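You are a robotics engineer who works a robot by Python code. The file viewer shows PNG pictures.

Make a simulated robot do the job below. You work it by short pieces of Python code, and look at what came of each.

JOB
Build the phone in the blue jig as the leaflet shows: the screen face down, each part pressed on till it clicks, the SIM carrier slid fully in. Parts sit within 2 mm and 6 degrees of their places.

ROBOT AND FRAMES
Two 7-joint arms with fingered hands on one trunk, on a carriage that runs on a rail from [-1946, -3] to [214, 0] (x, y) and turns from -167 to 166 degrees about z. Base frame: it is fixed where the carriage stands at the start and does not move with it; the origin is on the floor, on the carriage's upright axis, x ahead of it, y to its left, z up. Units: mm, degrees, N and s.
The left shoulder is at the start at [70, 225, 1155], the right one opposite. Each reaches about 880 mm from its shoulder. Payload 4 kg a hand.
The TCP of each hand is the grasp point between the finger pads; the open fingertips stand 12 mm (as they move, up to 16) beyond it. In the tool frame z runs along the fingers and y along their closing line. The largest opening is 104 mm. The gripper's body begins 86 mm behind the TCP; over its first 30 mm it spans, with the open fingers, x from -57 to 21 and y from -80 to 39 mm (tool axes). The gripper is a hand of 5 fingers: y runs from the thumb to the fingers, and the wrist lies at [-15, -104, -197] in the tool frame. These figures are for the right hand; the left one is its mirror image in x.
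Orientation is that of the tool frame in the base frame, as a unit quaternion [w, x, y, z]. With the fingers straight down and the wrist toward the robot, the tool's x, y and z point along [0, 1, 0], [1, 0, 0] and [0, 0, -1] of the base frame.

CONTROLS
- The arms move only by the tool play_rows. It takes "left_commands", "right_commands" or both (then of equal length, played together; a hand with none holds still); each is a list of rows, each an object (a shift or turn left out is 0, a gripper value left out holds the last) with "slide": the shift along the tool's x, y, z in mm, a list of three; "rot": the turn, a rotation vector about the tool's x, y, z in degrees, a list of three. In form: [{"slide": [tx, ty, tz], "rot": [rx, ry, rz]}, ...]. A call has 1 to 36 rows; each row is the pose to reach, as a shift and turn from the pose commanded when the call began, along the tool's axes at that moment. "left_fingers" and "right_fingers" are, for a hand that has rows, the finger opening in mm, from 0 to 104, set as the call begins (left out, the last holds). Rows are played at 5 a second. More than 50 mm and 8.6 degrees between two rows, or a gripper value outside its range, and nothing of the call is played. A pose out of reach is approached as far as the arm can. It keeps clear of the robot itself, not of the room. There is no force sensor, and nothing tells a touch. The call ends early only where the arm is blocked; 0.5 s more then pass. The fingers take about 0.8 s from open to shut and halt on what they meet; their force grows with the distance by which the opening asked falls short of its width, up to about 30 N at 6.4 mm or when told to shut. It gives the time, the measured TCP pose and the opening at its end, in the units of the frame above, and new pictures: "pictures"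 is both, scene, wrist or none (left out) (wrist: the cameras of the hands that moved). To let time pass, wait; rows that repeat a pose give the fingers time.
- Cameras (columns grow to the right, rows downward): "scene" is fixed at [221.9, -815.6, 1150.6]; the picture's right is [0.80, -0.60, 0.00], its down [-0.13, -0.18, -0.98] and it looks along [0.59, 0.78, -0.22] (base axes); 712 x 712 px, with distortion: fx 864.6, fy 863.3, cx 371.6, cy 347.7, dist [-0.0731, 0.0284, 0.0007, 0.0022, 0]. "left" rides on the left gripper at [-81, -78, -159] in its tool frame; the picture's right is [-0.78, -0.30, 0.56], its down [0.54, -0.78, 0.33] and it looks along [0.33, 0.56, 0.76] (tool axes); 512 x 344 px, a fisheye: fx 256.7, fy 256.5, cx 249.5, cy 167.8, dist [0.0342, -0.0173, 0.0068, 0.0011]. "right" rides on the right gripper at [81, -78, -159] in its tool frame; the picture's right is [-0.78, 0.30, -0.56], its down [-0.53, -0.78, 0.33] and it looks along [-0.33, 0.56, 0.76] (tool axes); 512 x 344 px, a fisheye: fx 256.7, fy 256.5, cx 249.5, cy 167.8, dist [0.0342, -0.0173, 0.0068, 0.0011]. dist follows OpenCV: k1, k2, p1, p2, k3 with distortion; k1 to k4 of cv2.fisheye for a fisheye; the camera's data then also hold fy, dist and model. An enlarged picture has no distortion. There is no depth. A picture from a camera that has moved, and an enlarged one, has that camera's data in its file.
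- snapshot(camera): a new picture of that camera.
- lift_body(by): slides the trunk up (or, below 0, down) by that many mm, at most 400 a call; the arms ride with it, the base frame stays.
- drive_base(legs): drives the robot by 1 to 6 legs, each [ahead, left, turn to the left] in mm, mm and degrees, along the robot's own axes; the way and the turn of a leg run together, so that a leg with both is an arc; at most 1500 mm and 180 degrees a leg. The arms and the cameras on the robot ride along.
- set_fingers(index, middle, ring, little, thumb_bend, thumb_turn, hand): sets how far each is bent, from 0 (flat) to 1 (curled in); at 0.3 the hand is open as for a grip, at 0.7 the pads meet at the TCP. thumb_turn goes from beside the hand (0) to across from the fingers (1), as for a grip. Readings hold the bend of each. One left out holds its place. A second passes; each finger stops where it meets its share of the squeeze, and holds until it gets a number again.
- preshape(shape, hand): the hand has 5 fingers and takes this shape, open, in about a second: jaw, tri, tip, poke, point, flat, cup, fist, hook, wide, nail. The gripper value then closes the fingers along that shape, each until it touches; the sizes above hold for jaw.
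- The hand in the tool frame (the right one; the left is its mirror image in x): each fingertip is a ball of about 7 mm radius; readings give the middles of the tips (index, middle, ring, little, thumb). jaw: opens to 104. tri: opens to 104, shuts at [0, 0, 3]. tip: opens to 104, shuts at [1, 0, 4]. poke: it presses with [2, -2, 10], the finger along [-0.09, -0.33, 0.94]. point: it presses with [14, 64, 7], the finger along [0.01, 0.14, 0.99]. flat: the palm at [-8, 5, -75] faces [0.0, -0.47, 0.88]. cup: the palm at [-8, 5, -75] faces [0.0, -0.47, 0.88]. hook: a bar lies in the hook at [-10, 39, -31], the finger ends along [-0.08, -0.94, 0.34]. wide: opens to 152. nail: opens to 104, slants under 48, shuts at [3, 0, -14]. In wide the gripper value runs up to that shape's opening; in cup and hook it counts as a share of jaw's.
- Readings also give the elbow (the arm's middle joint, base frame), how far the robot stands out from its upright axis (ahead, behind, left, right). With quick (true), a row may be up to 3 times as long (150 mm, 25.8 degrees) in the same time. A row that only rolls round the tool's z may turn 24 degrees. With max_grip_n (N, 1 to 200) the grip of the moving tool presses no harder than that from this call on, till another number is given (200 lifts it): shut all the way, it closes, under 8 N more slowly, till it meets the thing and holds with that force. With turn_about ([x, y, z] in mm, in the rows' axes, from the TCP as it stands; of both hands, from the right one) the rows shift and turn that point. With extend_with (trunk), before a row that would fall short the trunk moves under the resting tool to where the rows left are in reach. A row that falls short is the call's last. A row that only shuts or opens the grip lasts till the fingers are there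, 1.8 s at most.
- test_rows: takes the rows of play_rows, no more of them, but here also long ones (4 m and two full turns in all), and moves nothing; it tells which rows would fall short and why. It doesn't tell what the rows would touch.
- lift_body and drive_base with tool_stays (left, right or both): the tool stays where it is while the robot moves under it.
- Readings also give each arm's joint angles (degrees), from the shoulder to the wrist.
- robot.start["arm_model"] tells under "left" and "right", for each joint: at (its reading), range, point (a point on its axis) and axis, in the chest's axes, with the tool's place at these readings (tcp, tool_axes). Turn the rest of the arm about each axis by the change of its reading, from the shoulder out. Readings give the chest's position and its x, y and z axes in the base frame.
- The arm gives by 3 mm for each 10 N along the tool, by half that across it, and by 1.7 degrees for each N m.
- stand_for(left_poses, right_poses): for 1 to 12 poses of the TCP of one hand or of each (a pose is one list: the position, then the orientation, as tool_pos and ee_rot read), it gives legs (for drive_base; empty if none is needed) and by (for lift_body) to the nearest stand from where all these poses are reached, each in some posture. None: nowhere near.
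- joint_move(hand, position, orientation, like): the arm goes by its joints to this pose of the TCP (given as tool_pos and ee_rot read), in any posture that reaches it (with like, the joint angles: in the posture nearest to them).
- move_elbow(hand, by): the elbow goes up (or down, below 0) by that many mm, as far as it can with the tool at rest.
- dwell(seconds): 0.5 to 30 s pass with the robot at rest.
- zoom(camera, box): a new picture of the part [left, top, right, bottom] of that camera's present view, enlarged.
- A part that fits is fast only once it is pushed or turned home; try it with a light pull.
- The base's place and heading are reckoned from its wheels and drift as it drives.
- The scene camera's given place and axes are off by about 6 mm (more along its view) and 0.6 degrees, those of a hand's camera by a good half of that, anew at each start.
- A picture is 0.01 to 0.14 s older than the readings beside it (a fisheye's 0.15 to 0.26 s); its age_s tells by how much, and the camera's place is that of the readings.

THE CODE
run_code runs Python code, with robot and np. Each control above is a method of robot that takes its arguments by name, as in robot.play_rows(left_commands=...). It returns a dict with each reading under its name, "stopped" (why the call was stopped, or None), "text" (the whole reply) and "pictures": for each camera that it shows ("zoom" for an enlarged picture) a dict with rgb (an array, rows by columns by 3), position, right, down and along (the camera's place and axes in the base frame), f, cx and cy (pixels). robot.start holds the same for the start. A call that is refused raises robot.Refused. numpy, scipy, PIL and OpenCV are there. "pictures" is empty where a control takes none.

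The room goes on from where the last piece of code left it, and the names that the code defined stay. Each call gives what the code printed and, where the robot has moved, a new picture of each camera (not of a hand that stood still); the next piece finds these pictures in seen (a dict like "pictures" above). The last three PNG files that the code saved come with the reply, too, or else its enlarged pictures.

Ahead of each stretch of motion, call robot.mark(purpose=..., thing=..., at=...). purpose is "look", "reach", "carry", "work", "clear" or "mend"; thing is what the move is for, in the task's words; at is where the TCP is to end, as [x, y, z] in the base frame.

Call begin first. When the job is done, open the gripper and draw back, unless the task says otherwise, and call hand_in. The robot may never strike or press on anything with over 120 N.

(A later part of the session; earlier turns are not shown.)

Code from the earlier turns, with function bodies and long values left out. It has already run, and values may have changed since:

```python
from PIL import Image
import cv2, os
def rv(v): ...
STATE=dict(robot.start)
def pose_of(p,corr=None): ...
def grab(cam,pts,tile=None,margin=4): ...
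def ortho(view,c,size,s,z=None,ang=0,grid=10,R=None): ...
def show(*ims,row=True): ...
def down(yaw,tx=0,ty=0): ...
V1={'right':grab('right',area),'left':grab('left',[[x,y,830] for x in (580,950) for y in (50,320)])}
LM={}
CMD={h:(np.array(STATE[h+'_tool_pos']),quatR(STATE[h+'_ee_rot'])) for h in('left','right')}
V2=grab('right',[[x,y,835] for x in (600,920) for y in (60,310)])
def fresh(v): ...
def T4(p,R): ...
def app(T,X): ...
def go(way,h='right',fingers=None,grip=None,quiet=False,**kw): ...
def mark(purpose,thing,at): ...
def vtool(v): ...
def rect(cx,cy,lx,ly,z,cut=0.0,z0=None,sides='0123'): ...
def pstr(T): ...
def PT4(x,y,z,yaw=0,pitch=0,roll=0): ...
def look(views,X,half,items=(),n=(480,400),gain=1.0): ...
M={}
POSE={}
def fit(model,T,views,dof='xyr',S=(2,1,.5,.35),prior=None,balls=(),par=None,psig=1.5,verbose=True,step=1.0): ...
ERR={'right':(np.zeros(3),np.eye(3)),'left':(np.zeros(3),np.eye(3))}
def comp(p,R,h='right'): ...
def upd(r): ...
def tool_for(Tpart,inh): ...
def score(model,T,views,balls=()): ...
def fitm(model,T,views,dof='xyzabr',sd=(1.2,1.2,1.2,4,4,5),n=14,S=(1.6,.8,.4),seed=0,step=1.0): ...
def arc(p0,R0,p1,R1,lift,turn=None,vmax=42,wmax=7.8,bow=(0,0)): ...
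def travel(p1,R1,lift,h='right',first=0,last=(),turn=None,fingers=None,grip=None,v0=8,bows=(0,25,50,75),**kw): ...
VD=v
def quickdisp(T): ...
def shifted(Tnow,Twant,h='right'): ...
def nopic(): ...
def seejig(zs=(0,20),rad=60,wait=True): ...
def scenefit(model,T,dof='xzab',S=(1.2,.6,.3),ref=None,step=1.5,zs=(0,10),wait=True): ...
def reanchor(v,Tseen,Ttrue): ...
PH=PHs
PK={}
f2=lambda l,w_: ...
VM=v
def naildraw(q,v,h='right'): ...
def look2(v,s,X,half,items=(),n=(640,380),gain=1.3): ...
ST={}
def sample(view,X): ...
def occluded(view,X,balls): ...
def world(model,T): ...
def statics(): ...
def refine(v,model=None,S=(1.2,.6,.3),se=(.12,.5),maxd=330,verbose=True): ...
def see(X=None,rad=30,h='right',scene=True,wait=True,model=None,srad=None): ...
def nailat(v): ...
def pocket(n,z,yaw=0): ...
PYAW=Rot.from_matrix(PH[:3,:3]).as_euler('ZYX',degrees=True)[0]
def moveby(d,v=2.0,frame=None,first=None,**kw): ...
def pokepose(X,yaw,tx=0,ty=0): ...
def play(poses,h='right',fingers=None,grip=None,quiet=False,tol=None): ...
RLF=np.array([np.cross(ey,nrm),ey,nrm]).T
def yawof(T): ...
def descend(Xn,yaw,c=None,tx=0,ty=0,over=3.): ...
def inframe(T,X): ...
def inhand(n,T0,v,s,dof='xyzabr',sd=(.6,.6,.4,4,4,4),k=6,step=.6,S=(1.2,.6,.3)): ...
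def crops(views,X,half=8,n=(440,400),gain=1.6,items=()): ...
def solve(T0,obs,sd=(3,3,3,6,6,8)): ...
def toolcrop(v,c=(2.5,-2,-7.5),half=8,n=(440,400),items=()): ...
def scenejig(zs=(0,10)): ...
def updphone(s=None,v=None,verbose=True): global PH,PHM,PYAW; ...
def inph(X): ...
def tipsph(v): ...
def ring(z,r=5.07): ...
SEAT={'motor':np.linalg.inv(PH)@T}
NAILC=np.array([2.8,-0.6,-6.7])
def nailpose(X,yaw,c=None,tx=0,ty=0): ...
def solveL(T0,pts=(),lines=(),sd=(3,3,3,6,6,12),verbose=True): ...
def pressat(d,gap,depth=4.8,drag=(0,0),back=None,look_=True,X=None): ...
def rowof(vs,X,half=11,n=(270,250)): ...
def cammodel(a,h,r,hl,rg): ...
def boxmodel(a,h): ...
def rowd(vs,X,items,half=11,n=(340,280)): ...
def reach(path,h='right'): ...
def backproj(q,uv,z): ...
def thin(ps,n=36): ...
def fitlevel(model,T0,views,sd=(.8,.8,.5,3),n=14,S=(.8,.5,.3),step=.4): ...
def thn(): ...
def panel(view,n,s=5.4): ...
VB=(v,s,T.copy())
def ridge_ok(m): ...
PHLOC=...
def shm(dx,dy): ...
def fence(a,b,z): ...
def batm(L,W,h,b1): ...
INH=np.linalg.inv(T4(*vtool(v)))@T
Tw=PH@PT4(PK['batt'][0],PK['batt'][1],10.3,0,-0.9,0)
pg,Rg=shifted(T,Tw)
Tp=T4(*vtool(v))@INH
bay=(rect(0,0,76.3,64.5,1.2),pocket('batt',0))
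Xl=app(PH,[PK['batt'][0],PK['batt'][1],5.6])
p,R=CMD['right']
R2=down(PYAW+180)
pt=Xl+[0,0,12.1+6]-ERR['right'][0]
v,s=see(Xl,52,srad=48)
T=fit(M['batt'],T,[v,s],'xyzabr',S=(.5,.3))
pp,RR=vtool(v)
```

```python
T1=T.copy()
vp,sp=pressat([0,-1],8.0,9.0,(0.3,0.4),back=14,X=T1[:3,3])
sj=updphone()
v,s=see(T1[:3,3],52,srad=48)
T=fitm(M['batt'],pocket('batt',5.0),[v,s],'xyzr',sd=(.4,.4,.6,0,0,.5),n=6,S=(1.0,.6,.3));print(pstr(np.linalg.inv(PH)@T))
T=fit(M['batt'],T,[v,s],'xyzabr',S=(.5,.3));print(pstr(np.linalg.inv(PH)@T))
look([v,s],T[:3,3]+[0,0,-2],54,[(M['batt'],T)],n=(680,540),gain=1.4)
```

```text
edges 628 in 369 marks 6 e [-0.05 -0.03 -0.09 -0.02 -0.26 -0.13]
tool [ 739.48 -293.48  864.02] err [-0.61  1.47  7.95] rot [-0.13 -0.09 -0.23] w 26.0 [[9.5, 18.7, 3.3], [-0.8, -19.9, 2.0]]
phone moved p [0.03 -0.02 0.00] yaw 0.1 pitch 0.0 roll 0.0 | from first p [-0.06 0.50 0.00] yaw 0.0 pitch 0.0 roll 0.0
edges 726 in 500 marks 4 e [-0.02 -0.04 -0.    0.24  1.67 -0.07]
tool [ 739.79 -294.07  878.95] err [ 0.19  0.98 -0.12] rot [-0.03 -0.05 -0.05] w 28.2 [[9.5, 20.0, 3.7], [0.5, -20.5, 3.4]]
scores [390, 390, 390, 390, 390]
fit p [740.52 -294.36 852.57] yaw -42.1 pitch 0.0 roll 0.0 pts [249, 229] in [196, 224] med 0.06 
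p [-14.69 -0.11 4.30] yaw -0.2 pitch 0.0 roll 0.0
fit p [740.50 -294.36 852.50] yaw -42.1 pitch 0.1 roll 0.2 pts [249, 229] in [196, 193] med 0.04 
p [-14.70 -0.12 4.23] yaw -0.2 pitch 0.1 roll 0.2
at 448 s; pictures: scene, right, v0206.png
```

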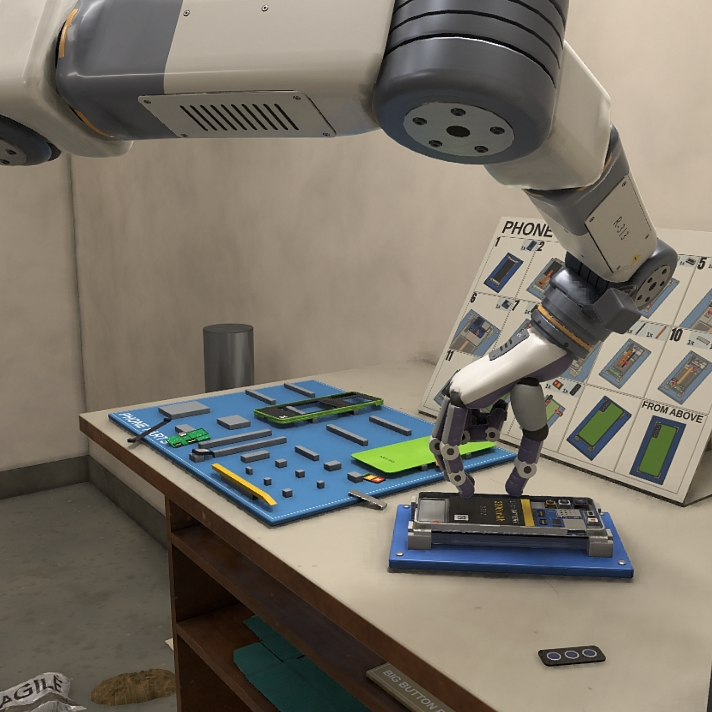

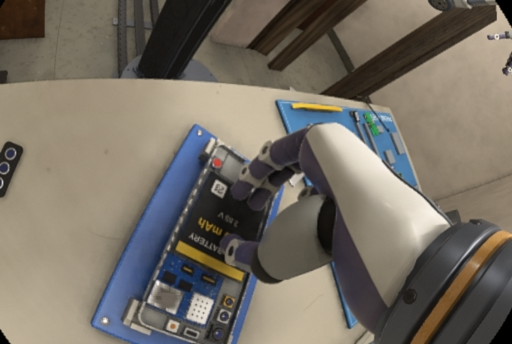

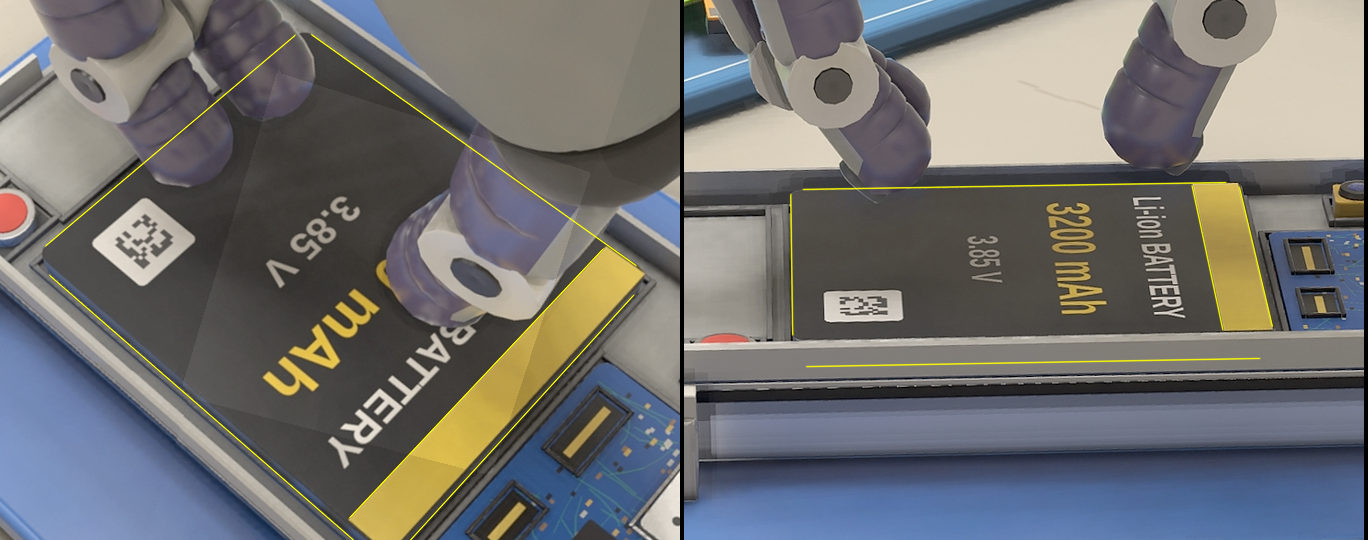

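```python
SEAT['batt']=np.linalg.inv(PH)@T
PHLOC=[m for m in PHLOC if m[0][2]!=0]
PHLOC+=[(app(SEAT['batt'],m[0]),app(SEAT['batt'],m[1]),None) for m in M['batt']]
PHM=world(PHLOC,PH)
sc=fresh(grab('scene',[[x_,y_,z_] for x_ in(575,675) for y_ in(30,220) for z_ in(820,840)]))
Xd=np.array([636,117,832.])
show(rowof([V2,VM,V1['right']],Xd,34,(450,420)),rowof([VD,V1['left'],sc],Xd,34,(450,420)),row=False)
```

```text
at 448 s; pictures: v0207.png
```

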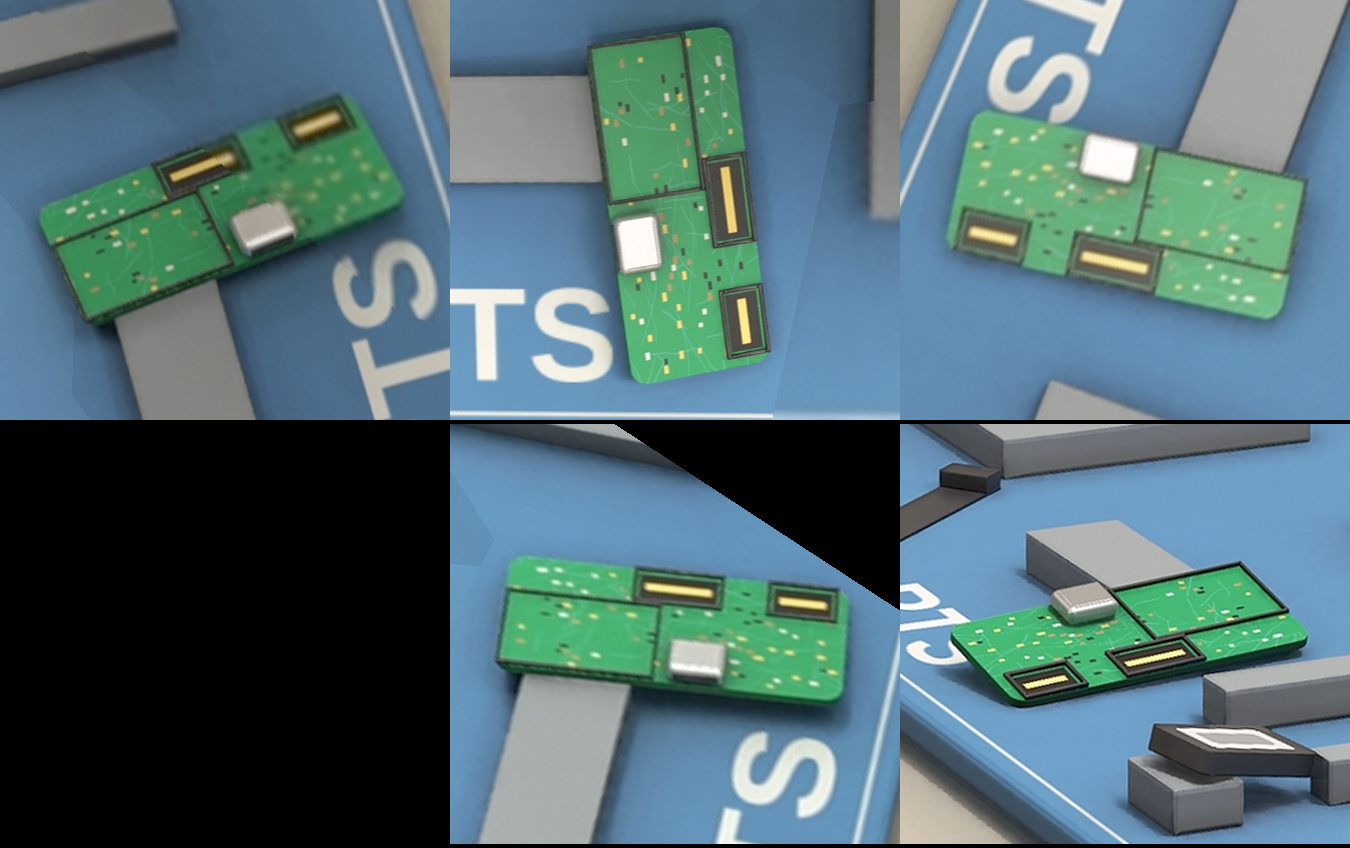

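```python
print(PK); print({k:pstr(v) for k,v in SEAT.items()}); print(list(M.keys())); print({k:pstr(v) for k,v in POSE.items()}); print(ST)
print(pstr(PH))
```

```text
{'camK': array([69.09, 25.76, 15.59, 15.32]), 'camS': array([54.06, 25.83, 12.59, 12.49]), 'camG': array([41.57, 25.83, 10.54, 10.49]), 'ear': array([75.09,  5.82,  8.52, 14.37]), 'sens': array([74.6 , -9.98, 10.49, 10.69]), 'board': array([46.7 , -9.61, 44.43, 52.4 ]), 'batt': array([-14.31,   0.09,  76.43,  64.67]), 'dau': array([-66.94,   4.42,  24.31,  53.75]), 'motor': array([-61.95, -29.05,  12.29,  12.46]), 'shield': (np.float64(55.33208164617094), np.float64(5.087891919494282))}
{'motor': 'p [-61.88 -28.88 2.57] yaw 0.0 pitch 0.0 roll 0.0', 'ear': 'p [75.10 5.80 2.70] yaw 90.0 pitch 0.0 roll 0.0', 'camG': 'p [41.57 25.89 3.96] yaw -2.5 pitch 0.0 roll 0.0', 'camS': 'p [54.13 26.04 4.28] yaw -2.2 pitch 0.0 roll 0.0', 'camK': 'p [69.12 25.92 4.86] yaw 0.2 pitch 0.0 roll 0.0', 'board': 'p [46.74 -9.49 1.83] yaw -0.2 pitch -0.1 roll 0.0', 'shield': 'p [54.97 5.18 3.10] yaw -0.5 pitch 0.0 roll 0.0', 'batt': 'p [-14.70 -0.12 4.23] yaw -0.2 pitch 0.1 roll 0.2'}
['board', 'shield', 'glass', 'pad', 'disp', 'dispF', 'mid', 'rear', 'motor', 'sens', 'ear', 'camS', 'camK', 'camG', 'camGb', 'shield0', 'batt']
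{'board': 'p [655.25 -397.37 820.32] yaw -44.0 pitch 0.0 roll 0.0', 'shield': 'p [702.88 -462.34 820.88] yaw -44.0 pitch 0.0 roll 0.0', 'glass': 'p [784.24 233.95 839.84] yaw 54.7 pitch 0.0 roll 0.0', 'disp': 'p [751.65 -304.63 847.10] yaw -41.8 pitch -0.0 roll 0.0', 'rear': 'p [832.76 129.21 840.11] yaw 0.0 pitch 0.2 roll -0.4', 'motor': 'p [704.44 137.06 837.06] yaw 0.0 pitch 0.0 roll 0.0', 'ear': 'p [874.53 -43.69 829.99] yaw 19.9 pitch 0.0 roll 0.0', 'sens': 'p [800.30 -362.15 851.88] yaw 47.1 pitch 0.0 roll 0.0', 'camS': 'p [910.60 -4.44 831.76] yaw 4.3 pitch 0.0 roll 0.0', 'camK': 'p [764.67 -169.67 823.87] yaw 22.4 pitch 0.0 roll 0.0', 'camGb': 'p [714.74 61.37 832.68] yaw 57.4 pitch 0.0 roll 0.0', 'batt': 'p [647.56 236.06 837.25] yaw -105.5 pitch 2.3 roll 7.9'}
{'a1': array([683.41, -23.58,  10.23,   8.94]), 'a2': array([683.44, -63.6 ,   7.85,   6.81]), 'a3': array([ 683.45, -103.58,    6.24,    5.58]), 'b1': array([643.44, -23.65,   4.68,   8.16]), 'b2': array([643.47, -63.6 ,   6.27,   5.39]), 'b3': array([ 643.48, -103.55,    7.89,    6.97]), 'c1': array([725.42, -10.52,   6.87,  41.88]), 'c2': array([725.44, -63.6 ,  15.8 ,  11.11]), 'c3': array([ 725.43, -106.69,   10.32,   15.31]), 'd1': array([671.4 ,  13.37,  31.81,  10.91]), 'e1': array([713.44, 146.42,  29.87,  35.79]), 'l1': array([683.37,  83.4 ,  95.92,   8.27]), 'l2': array([683.38,  47.36,  95.9 ,   6.17]), 'dst': array([648.39, 146.73,  15.88,  37.37]), 'bst': array([685.38, 236.63,  55.87,  43.86]), 'B1': array([802.78, 128.93,   7.66,  78.19]), 'B2': array([868.19, 129.07,   7.66,  78.19]), 'B3': array([802.66, 237.3 ,   7.74,  78.2 ]), 'B4': array([868.08, 237.3 ,   7.8 ,  78.2 ]), 'B5': array([802.09,  19.42,   7.68,  79.35]), 'B6': array([868.7 ,  19.4 ,   7.67,  79.26])}
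p [751.53 -304.09 848.27] yaw -41.9 pitch 0.0 roll 0.0
at 448 s; pictures: none, as the robot has not moved
```

```python
print([k for k in LM if k.startswith('L')])
def bestpanel(n):
    c=LM[n]['X']+RLF@np.array([-36,-36,0.])
    pts=[c+RLF@np.array([a,b,0]) for a in(-46,46) for b in(-42,42)]
    s=fresh(grab('scene',pts))
    return panel(s,n,7.5)
ims=[bestpanel(n) for n in('L8','L9','L10')]
show(ims[0],ims[1]);show(ims[2])
sj=scenejig()
show(ortho(sj,app(PH,[-55,0,1]),(84,64),12,R=PH[:3,:3],grid=10))
```

```text
['L2', 'L4', 'L6', 'L7', 'L9', 'L10', 'L11', 'L12', 'L13', 'LF', 'LA', 'L8']
at 448 s; pictures: v0208.png, v0209.png, v0210.png
```

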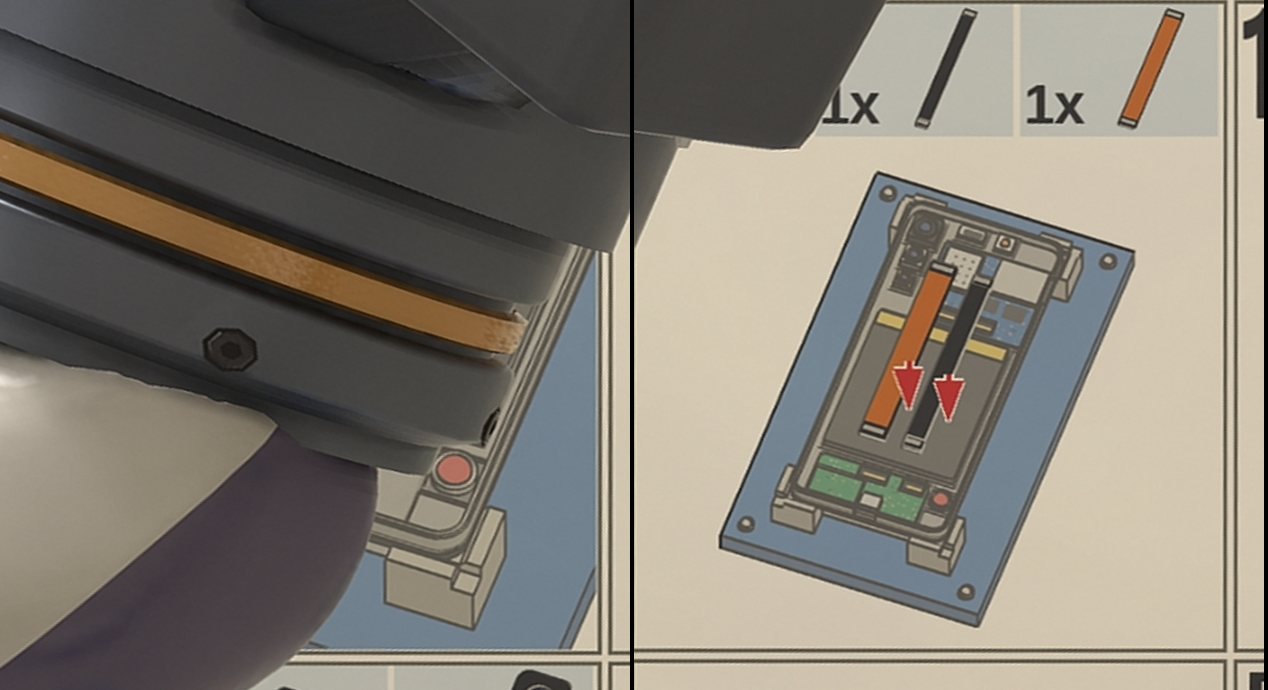

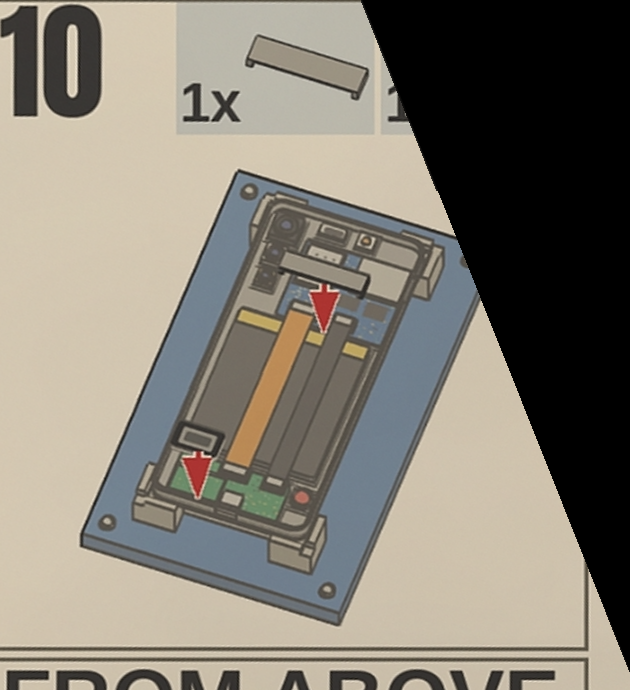

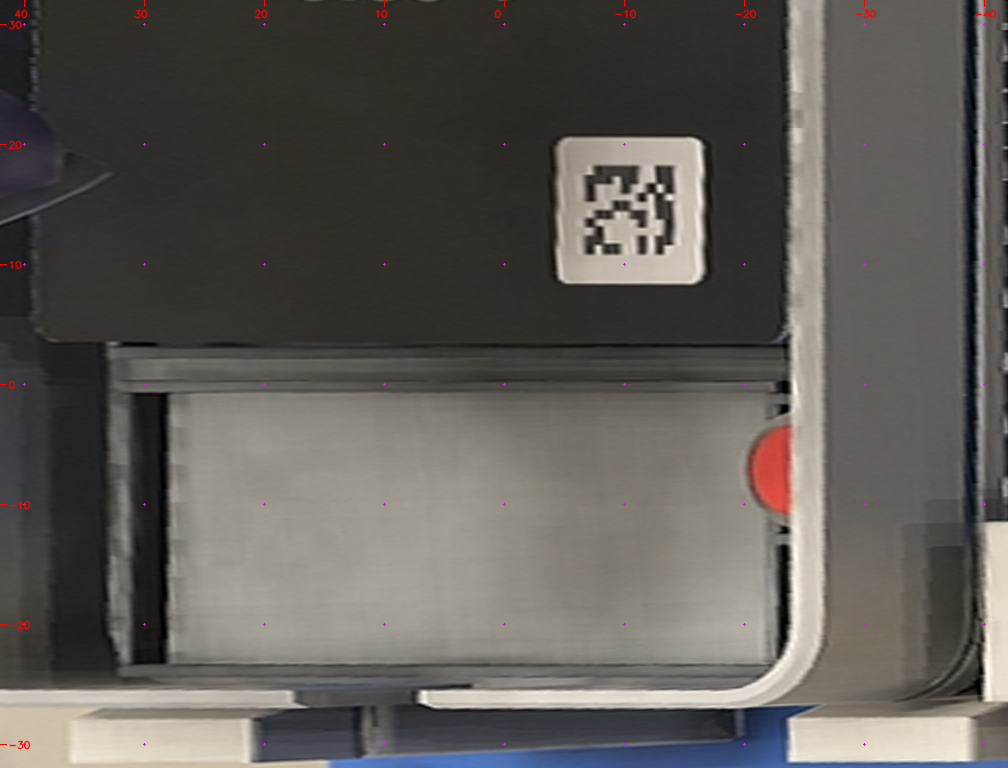

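```python
Xd=np.array([636,117,832.])
for nm,w_ in [('V2',V2),('VM',VM),('V1r',V1['right']),('V1l',V1['left']),('sc',sc),('VD',VD),('VB',VB)]:
    try:
        R,t=pose_of(w_['raw']);print(nm,w_['cam'],t.round(0),np.linalg.norm(t-Xd).round(0),len(w_['tiles']))
    except Exception as e: print(nm,e,type(w_))
look([V2,VM],Xd,36,n=(640,480),gain=1.3)
look([V1['right'],V1['left']],Xd,36,n=(640,480),gain=1.3)
look([sc],Xd,36,n=(900,500),gain=1.3)
```

```text
V2 right [ 663.  214. 1166.] 349.0 20
VM right [ 664.  104. 1042.] 212.0 11
V1r right [ 696.  -43. 1311.] 508.0 34
V1l left [ 589.  321. 1290.] 504.0 12
sc scene [ 223. -814. 1155.] 1069.0 2
VD right [ 757.  162. 1039.] 244.0 18
VB tuple indices must be integers or slices, not str <class 'tuple'>
at 448 s; pictures: v0211.png, v0212.png, v0213.png
```

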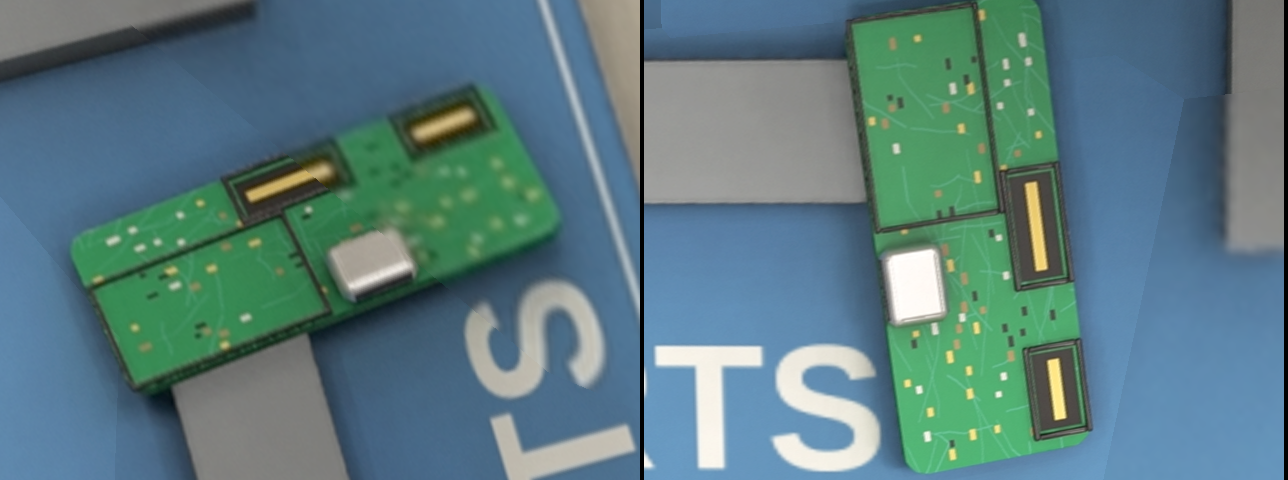

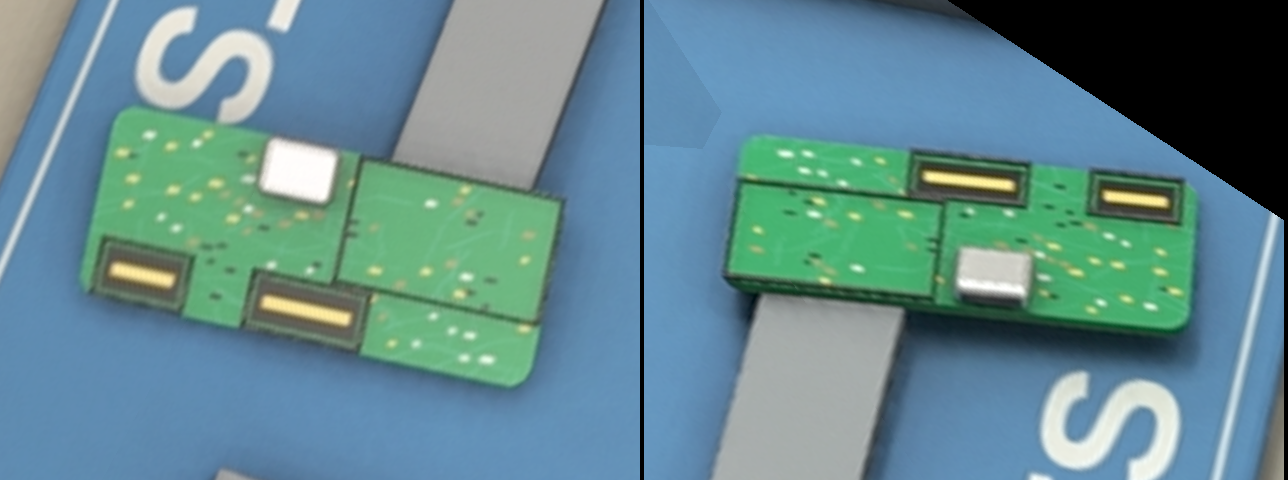

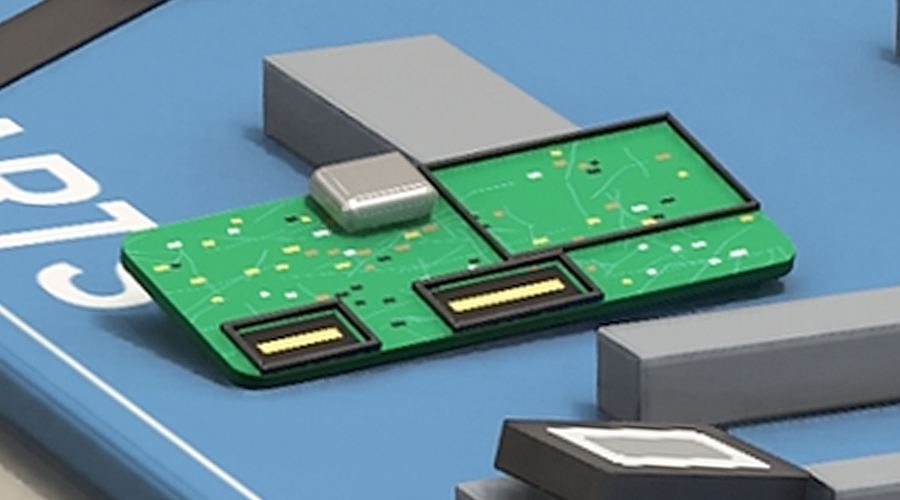

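```python
VS=[V2,VM,V1['right'],V1['left'],sc]
def daum(lx=21.6,ly=51.): return rect(0,0,lx,ly,0,cut=3.)
T0=PT4(636,117.5,832.2,-81,18,0)
Td=fitm(daum(),T0,VS,'xyzabr',sd=(1,1,1,3,3,3),n=10)
ims=[ortho(w_,Td[:3,3],(58,28),11,R=Td[:3,:3],grid=5) for w_ in VS]
show(np.vstack(ims[:2]),np.vstack(ims[2:4]));show(ims[4])
look([VM,sc],Xd,36,items=[(daum(),Td)],n=(640,480),gain=1.3)
```

```text
scores [225, 219, 205, 193, 190]
fit p [636.25 116.61 832.11] yaw -82.4 pitch 12.0 roll 3.7 pts [41, 91, 73, 11, 113] in [40, 55, 54, 6, 69] med 0.07
at 448 s; pictures: v0214.png, v0215.png, v0216.png
```

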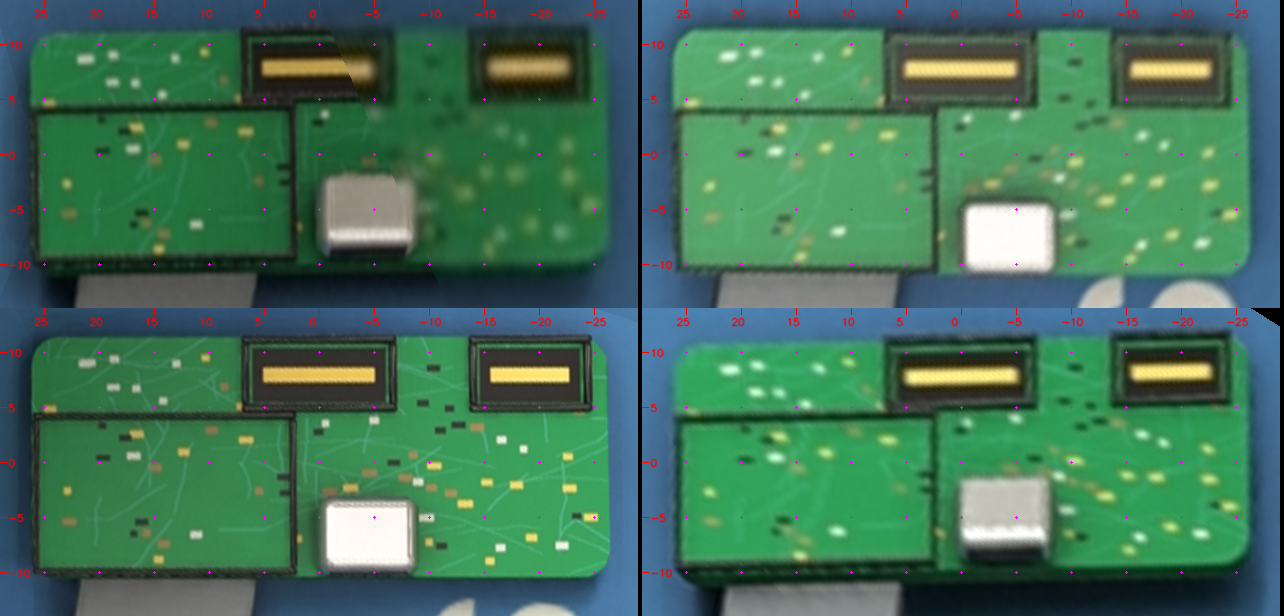

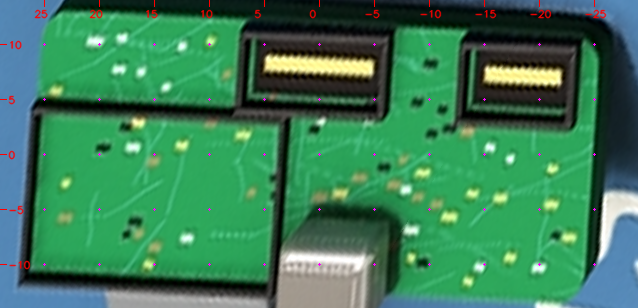

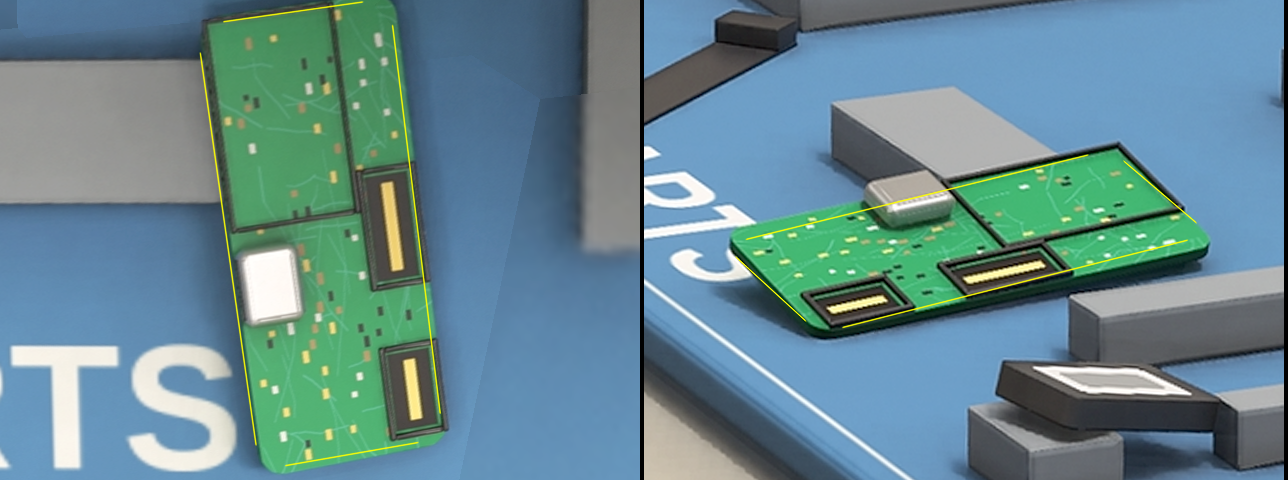

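```python
from scipy.optimize import minimize
from scipy.ndimage import gaussian_filter
def planefit(T,views,mask,size,s=6,ref=0,starts=((0,0,0),),blur=1.0):
    w,h=int(size[0]*s),int(size[1]*s);u,v=np.meshgrid(np.arange(w),np.arange(h));L=np.stack([-(v-h/2)/s,-(u-w/2)/s,0*u],-1)
    m=mask(L[...,0],L[...,1])
    def im(view,T):
        a=sample(view,app(T,L.reshape(-1,3)).reshape(h,w,3)).astype(float).mean(2)
        a=gaussian_filter(a,blur)-gaussian_filter(a,blur*6);a=a[m];return (a-a.mean())/a.std()
    def cost(x):
        T1=T@T4([0,0,x[0]],rv([x[1],x[2],0]));I=[im(w_,T1) for w_ in views]
        return -np.mean([np.mean(I[ref]*I[i]) for i in range(len(views)) if i!=ref])
    best=None
    for st in starts:
        r=minimize(cost,st,method='Nelder-Mead',options=dict(initial_simplex=np.array(st)+np.array([[0,0,0],[.4,0,0],[0,1.5,0],[0,0,2.5]]),xatol=.02,fatol=1e-4))
        if best is None or r.fun<best.fun: best=r
    x=best.x;print('plane',x,best.fun);return T@T4([0,0,x[0]],rv([x[1],x[2],0]))
mk=lambda x,y:(abs(x)<9)&(abs(y)<24)&~((x>2.5)&(y<9))&~((y>-11)&(y<6)&(x<0))&~((x>2)&(x<6.5))
Td2=planefit(Td,[VM,sc,V1['right'],V1['left']],mk,(54,24),starts=[(0,0,0),(0,0,5),(0,-2,5)])
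print(pstr(Td2))
ims=[ortho(w_,Td2[:3,3],(58,28),11,R=Td2[:3,:3],grid=5) for w_ in VS]
show(np.vstack([ims[4],ims[1]]),np.vstack(ims[2:4]))
```

```text
plane [ 0.53 -1.68  4.22] -0.8891199513341598
p [636.23 116.49 832.63] yaw -82.2 pitch 16.2 roll 2.1
at 448 s; pictures: v0217.png
```

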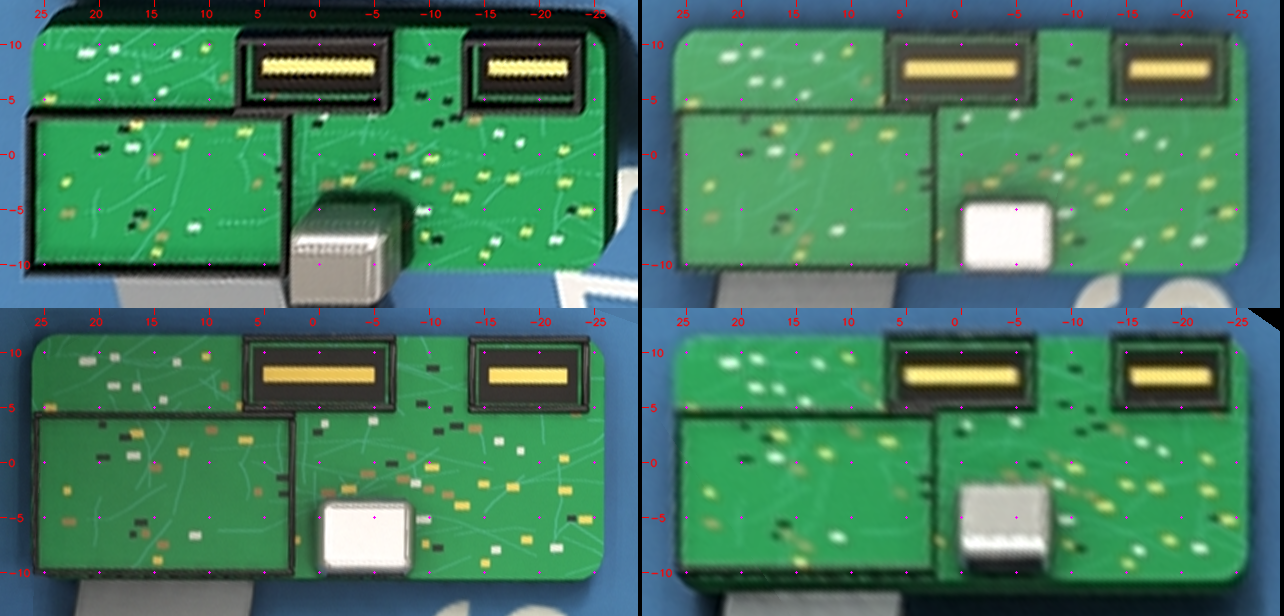

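```python
import os,glob
Td3=Td2@PT4(.4,.1,0)
M['dau']=rect(0,0,22,52,0,cut=3.)+rect(7.5,0,1.4,10.2,.3)+rect(7.5,-19.05,1.4,7.2,.3)
Td3=fit(M['dau'],Td3,[VM,sc,V1['right'],V1['left']],'xyr',S=(.5,.3),step=.6)
POSE['dau']=Td3
fs=sorted(glob.glob('v0*.png'));print(len(fs),os.getcwd())
def sheet(rng,w=300,cols=5):
    out=[]
    for i in rng:
        im=Image.open('v%04d.png'%i).convert('RGB');im.thumbnail((w,190));a=np.zeros((190,w,3),np.uint8);b=np.array(im);a[:b.shape[0],:b.shape[1]]=b;cv2.putText(a,str(i),(4,16),0,.6,(255,0,0),2);out.append(a)
    while len(out)%cols: out.append(out[0]*0)
    return np.vstack([np.hstack(out[i:i+cols]) for i in range(0,len(out),cols)])
show(sheet(range(160,190)))
```

```text
fit p [636.39 116.17 832.53] yaw -82.2 pitch 16.2 roll 2.1 pts [270, 235, 215, 21] in [182, 107, 158, 6] med 0.08 
217 /workdir/runs/start0
at 448 s; pictures: v0218.png
```

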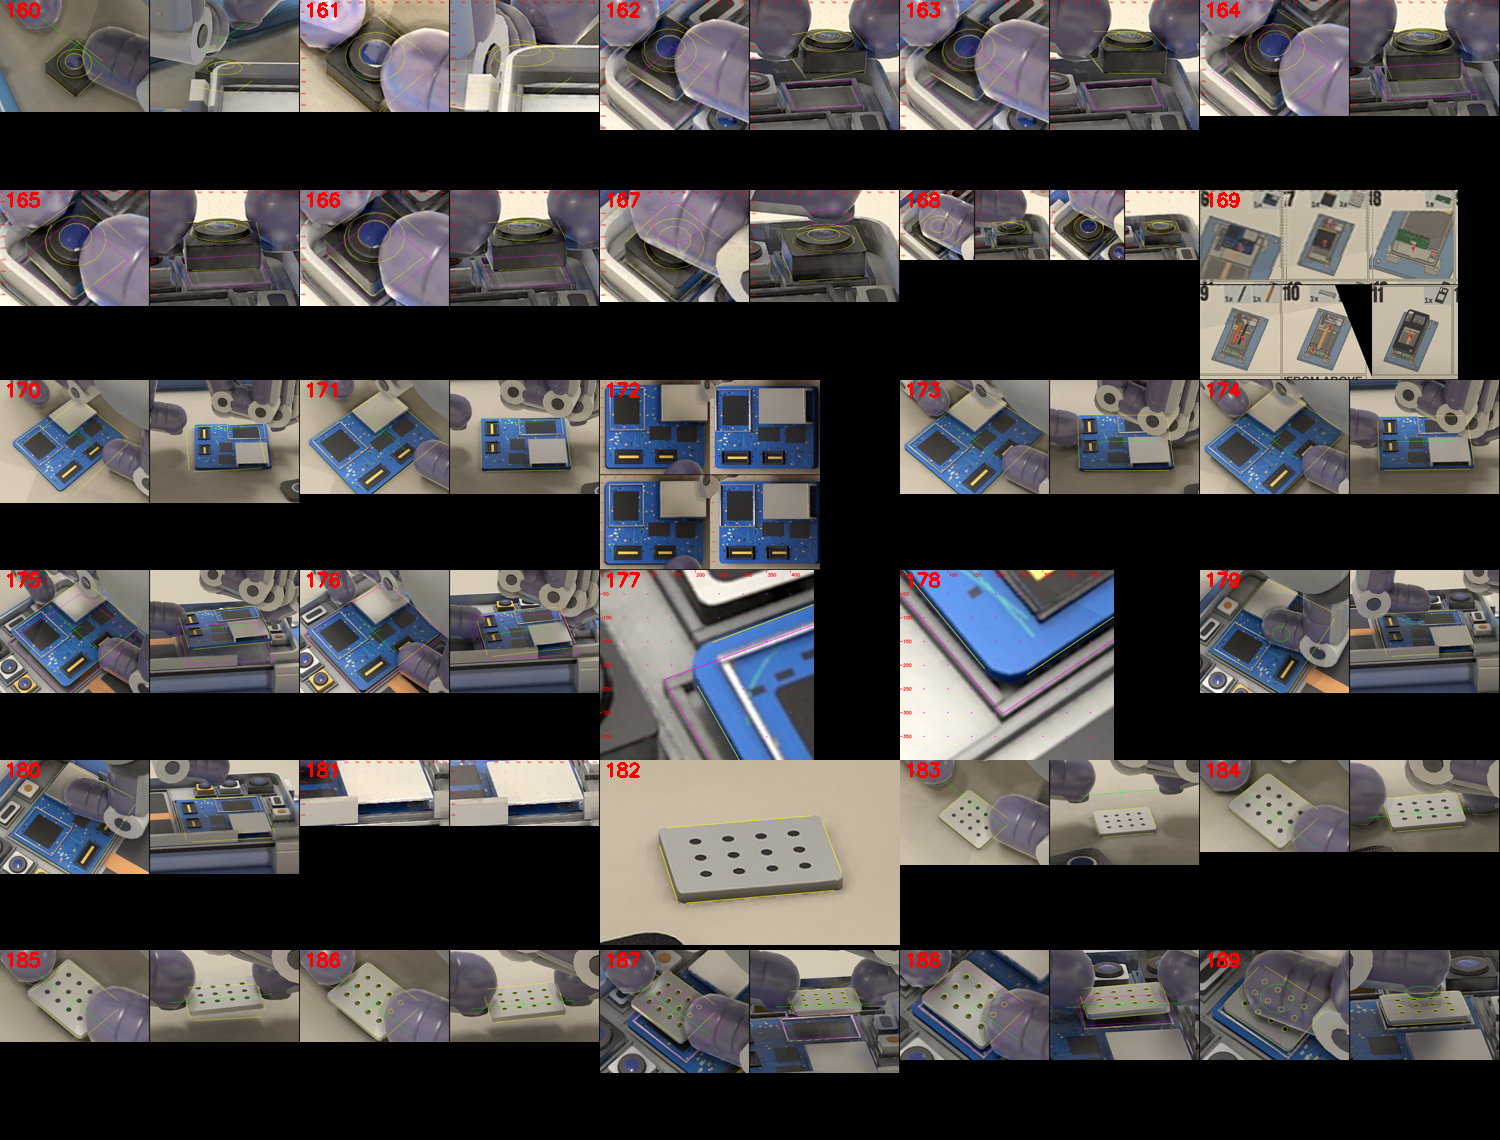

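```python
def old(*ids):
    for i in ids: show(np.array(Image.open('v%04d.png'%i).convert('RGB')))
old(176,185,189)
```

```text
at 448 s; pictures: v0219.png, v0220.png, v0221.png
```

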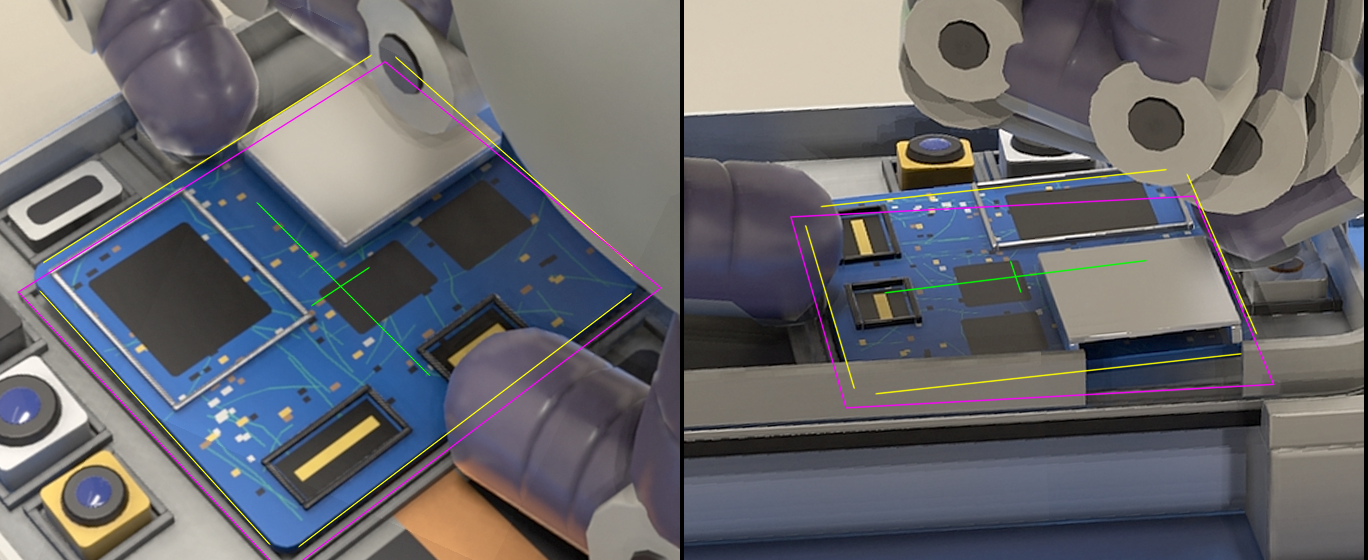

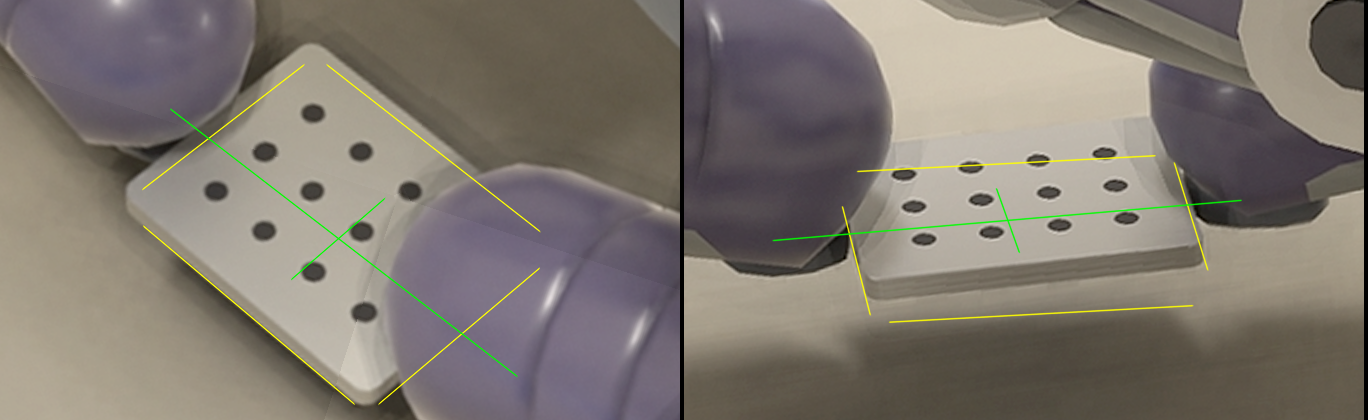

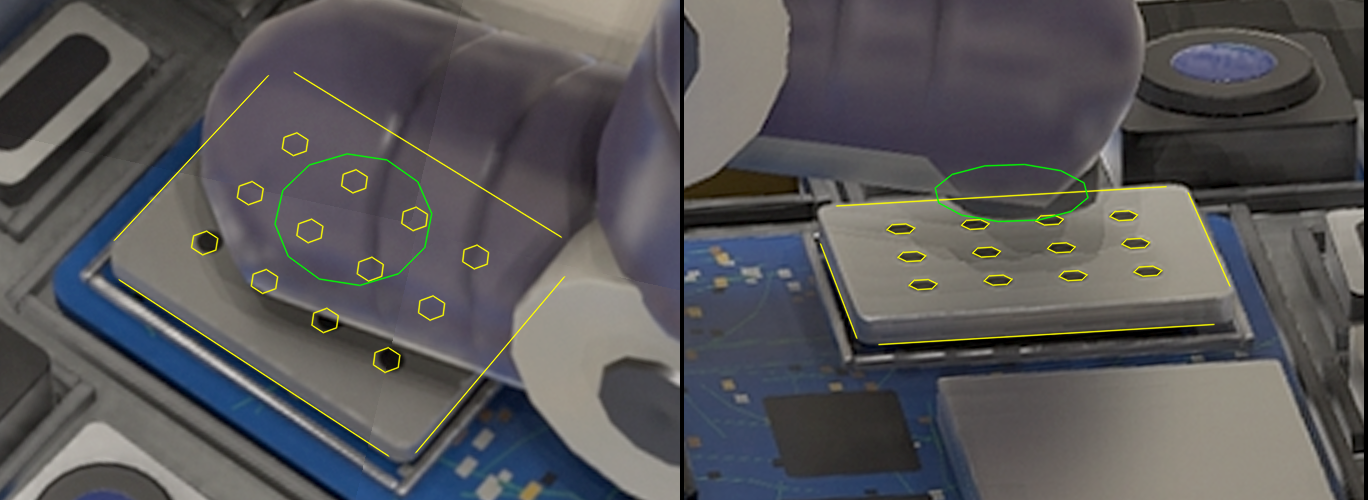

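```python
Td=POSE['dau']
def canm(cx=-7.2,cy=-4.45,lx=6.5,ly=8.6,h=3.2): return rect(cx,cy,lx,ly,h,cut=1.2)
box=lambda cx,cy,lx,ly,z0,z1: rect(cx,cy,lx,ly,z1)+rect(cx,cy,lx,ly,z0)+[(np.array([cx+a*lx/2,cy+b*ly/2,z0]),np.array([cx+a*lx/2,cy+b*ly/2,z1]),None) for a in(-1,1) for b in(-1,1)]
Xc=app(Td,[-7.2,-4.45,1.5])
show(rowd([VM,sc,V2,V1['left']],Xc,[(box(-7.2,-4.45,6.5,8.6,0,3.2),Td),(rect(-3.2,14,14.4,24,.8)+rect(7.5,0,6.6,13.9,1.),Td)],half=10,n=(380,340)))
# tool in the board's frame
Rb=down(90)
Tg=Td@T4(np.array([-7.2,-4.45,1.45])-Rb@NAILC,Rb)
print(pstr(Tg),Tg[:3,:3].round(2))
ps=arc(*CMD['right'],Tg[:3,3]+Td[:3,2]*14,Tg[:3,:3],930)
print(len(ps),reach(thin(ps+[(Tg[:3,3],Tg[:3,:3])])))
```

```text
p [631.98 121.35 828.59] yaw 97.8 pitch -16.2 roll 177.9 [[-0.13  0.99 -0.  ]
 [ 0.95  0.13  0.28]
 [ 0.28  0.03 -0.96]]
20 ok
at 448 s; pictures: scene, v0222.png
```

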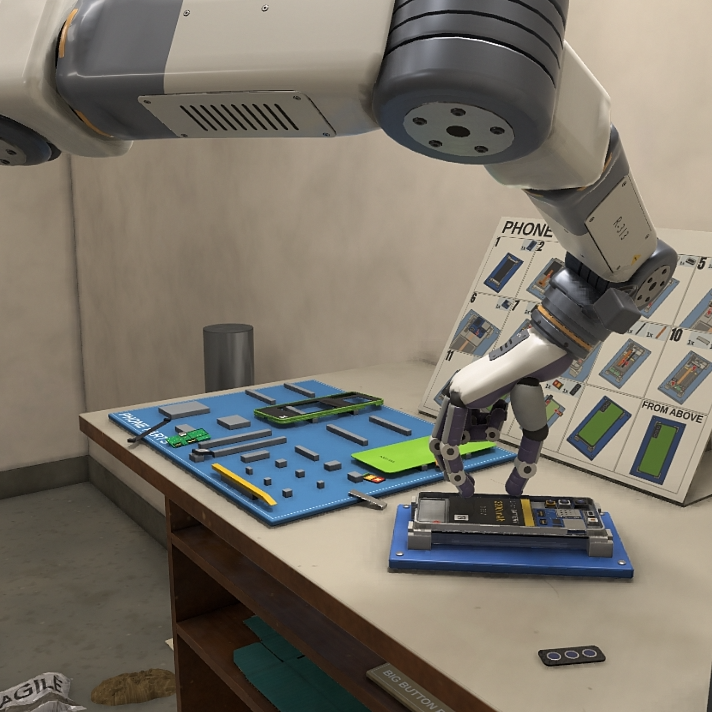

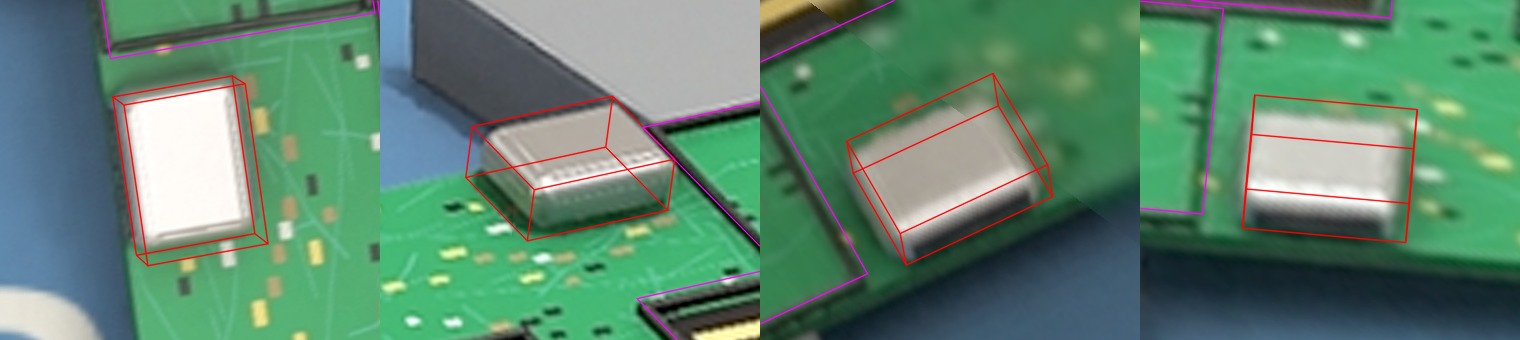

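```python
mark('reach','green daughterboard',Tg[:3,3])
upd(robot.preshape(shape='nail',hand='right'))
ph=Tg[:3,3]+Td[:3,2]*9
travel(*comp(ph+Td[:3,2]*10,Tg[:3,:3]),925,last=[comp(ph,Tg[:3,:3])+(5,)],fingers=9,grip=3)
v,s=see(Td[:3,3],30)
Td1=fit(M['dau'],Td,[v,s],'xyr',S=(1.,.5,.3),step=.6)
print('nail in board',app(np.linalg.inv(Td1),nailat(v)),pstr(np.linalg.inv(Td1)@T4(*vtool(v))))
look2(v,s,app(Td,[-3,-2,3]),28,items=[(M['dau']+box(-7.2,-4.45,6.4,8.5,0,3),Td1)],n=(680,460))
```

```text
t 453.6 right at [631.5 117.4 837.7] err [-0.31 -0.44  0.36] rot err [-0.35  0.17 -0.11] w 9.9 tips [3.2, 12.7, -13.9] [3.1, -11.6, -15.1]
edges 453 in 391 marks 11 e [-0.06  0.09 -0.07 -0.03 -0.64 -0.36]
tool [631.58 117.48 836.75] err [-0.23 -0.36 -0.59] rot [-0.3   0.14 -0.  ] w 9.9 [[3.2, 12.7, -13.9], [3.1, -11.6, -15.1]]
fit p [636.23 116.11 832.51] yaw -81.4 pitch 16.2 roll 2.3 pts [117, 248] in [53, 145] med 0.11 
nail in board [-5.99 -4.79 10.36] p [-3.15 -4.25 3.67] yaw 179.2 pitch 0.2 roll -179.8
at 454 s; pictures: scene, right, v0223.png
```

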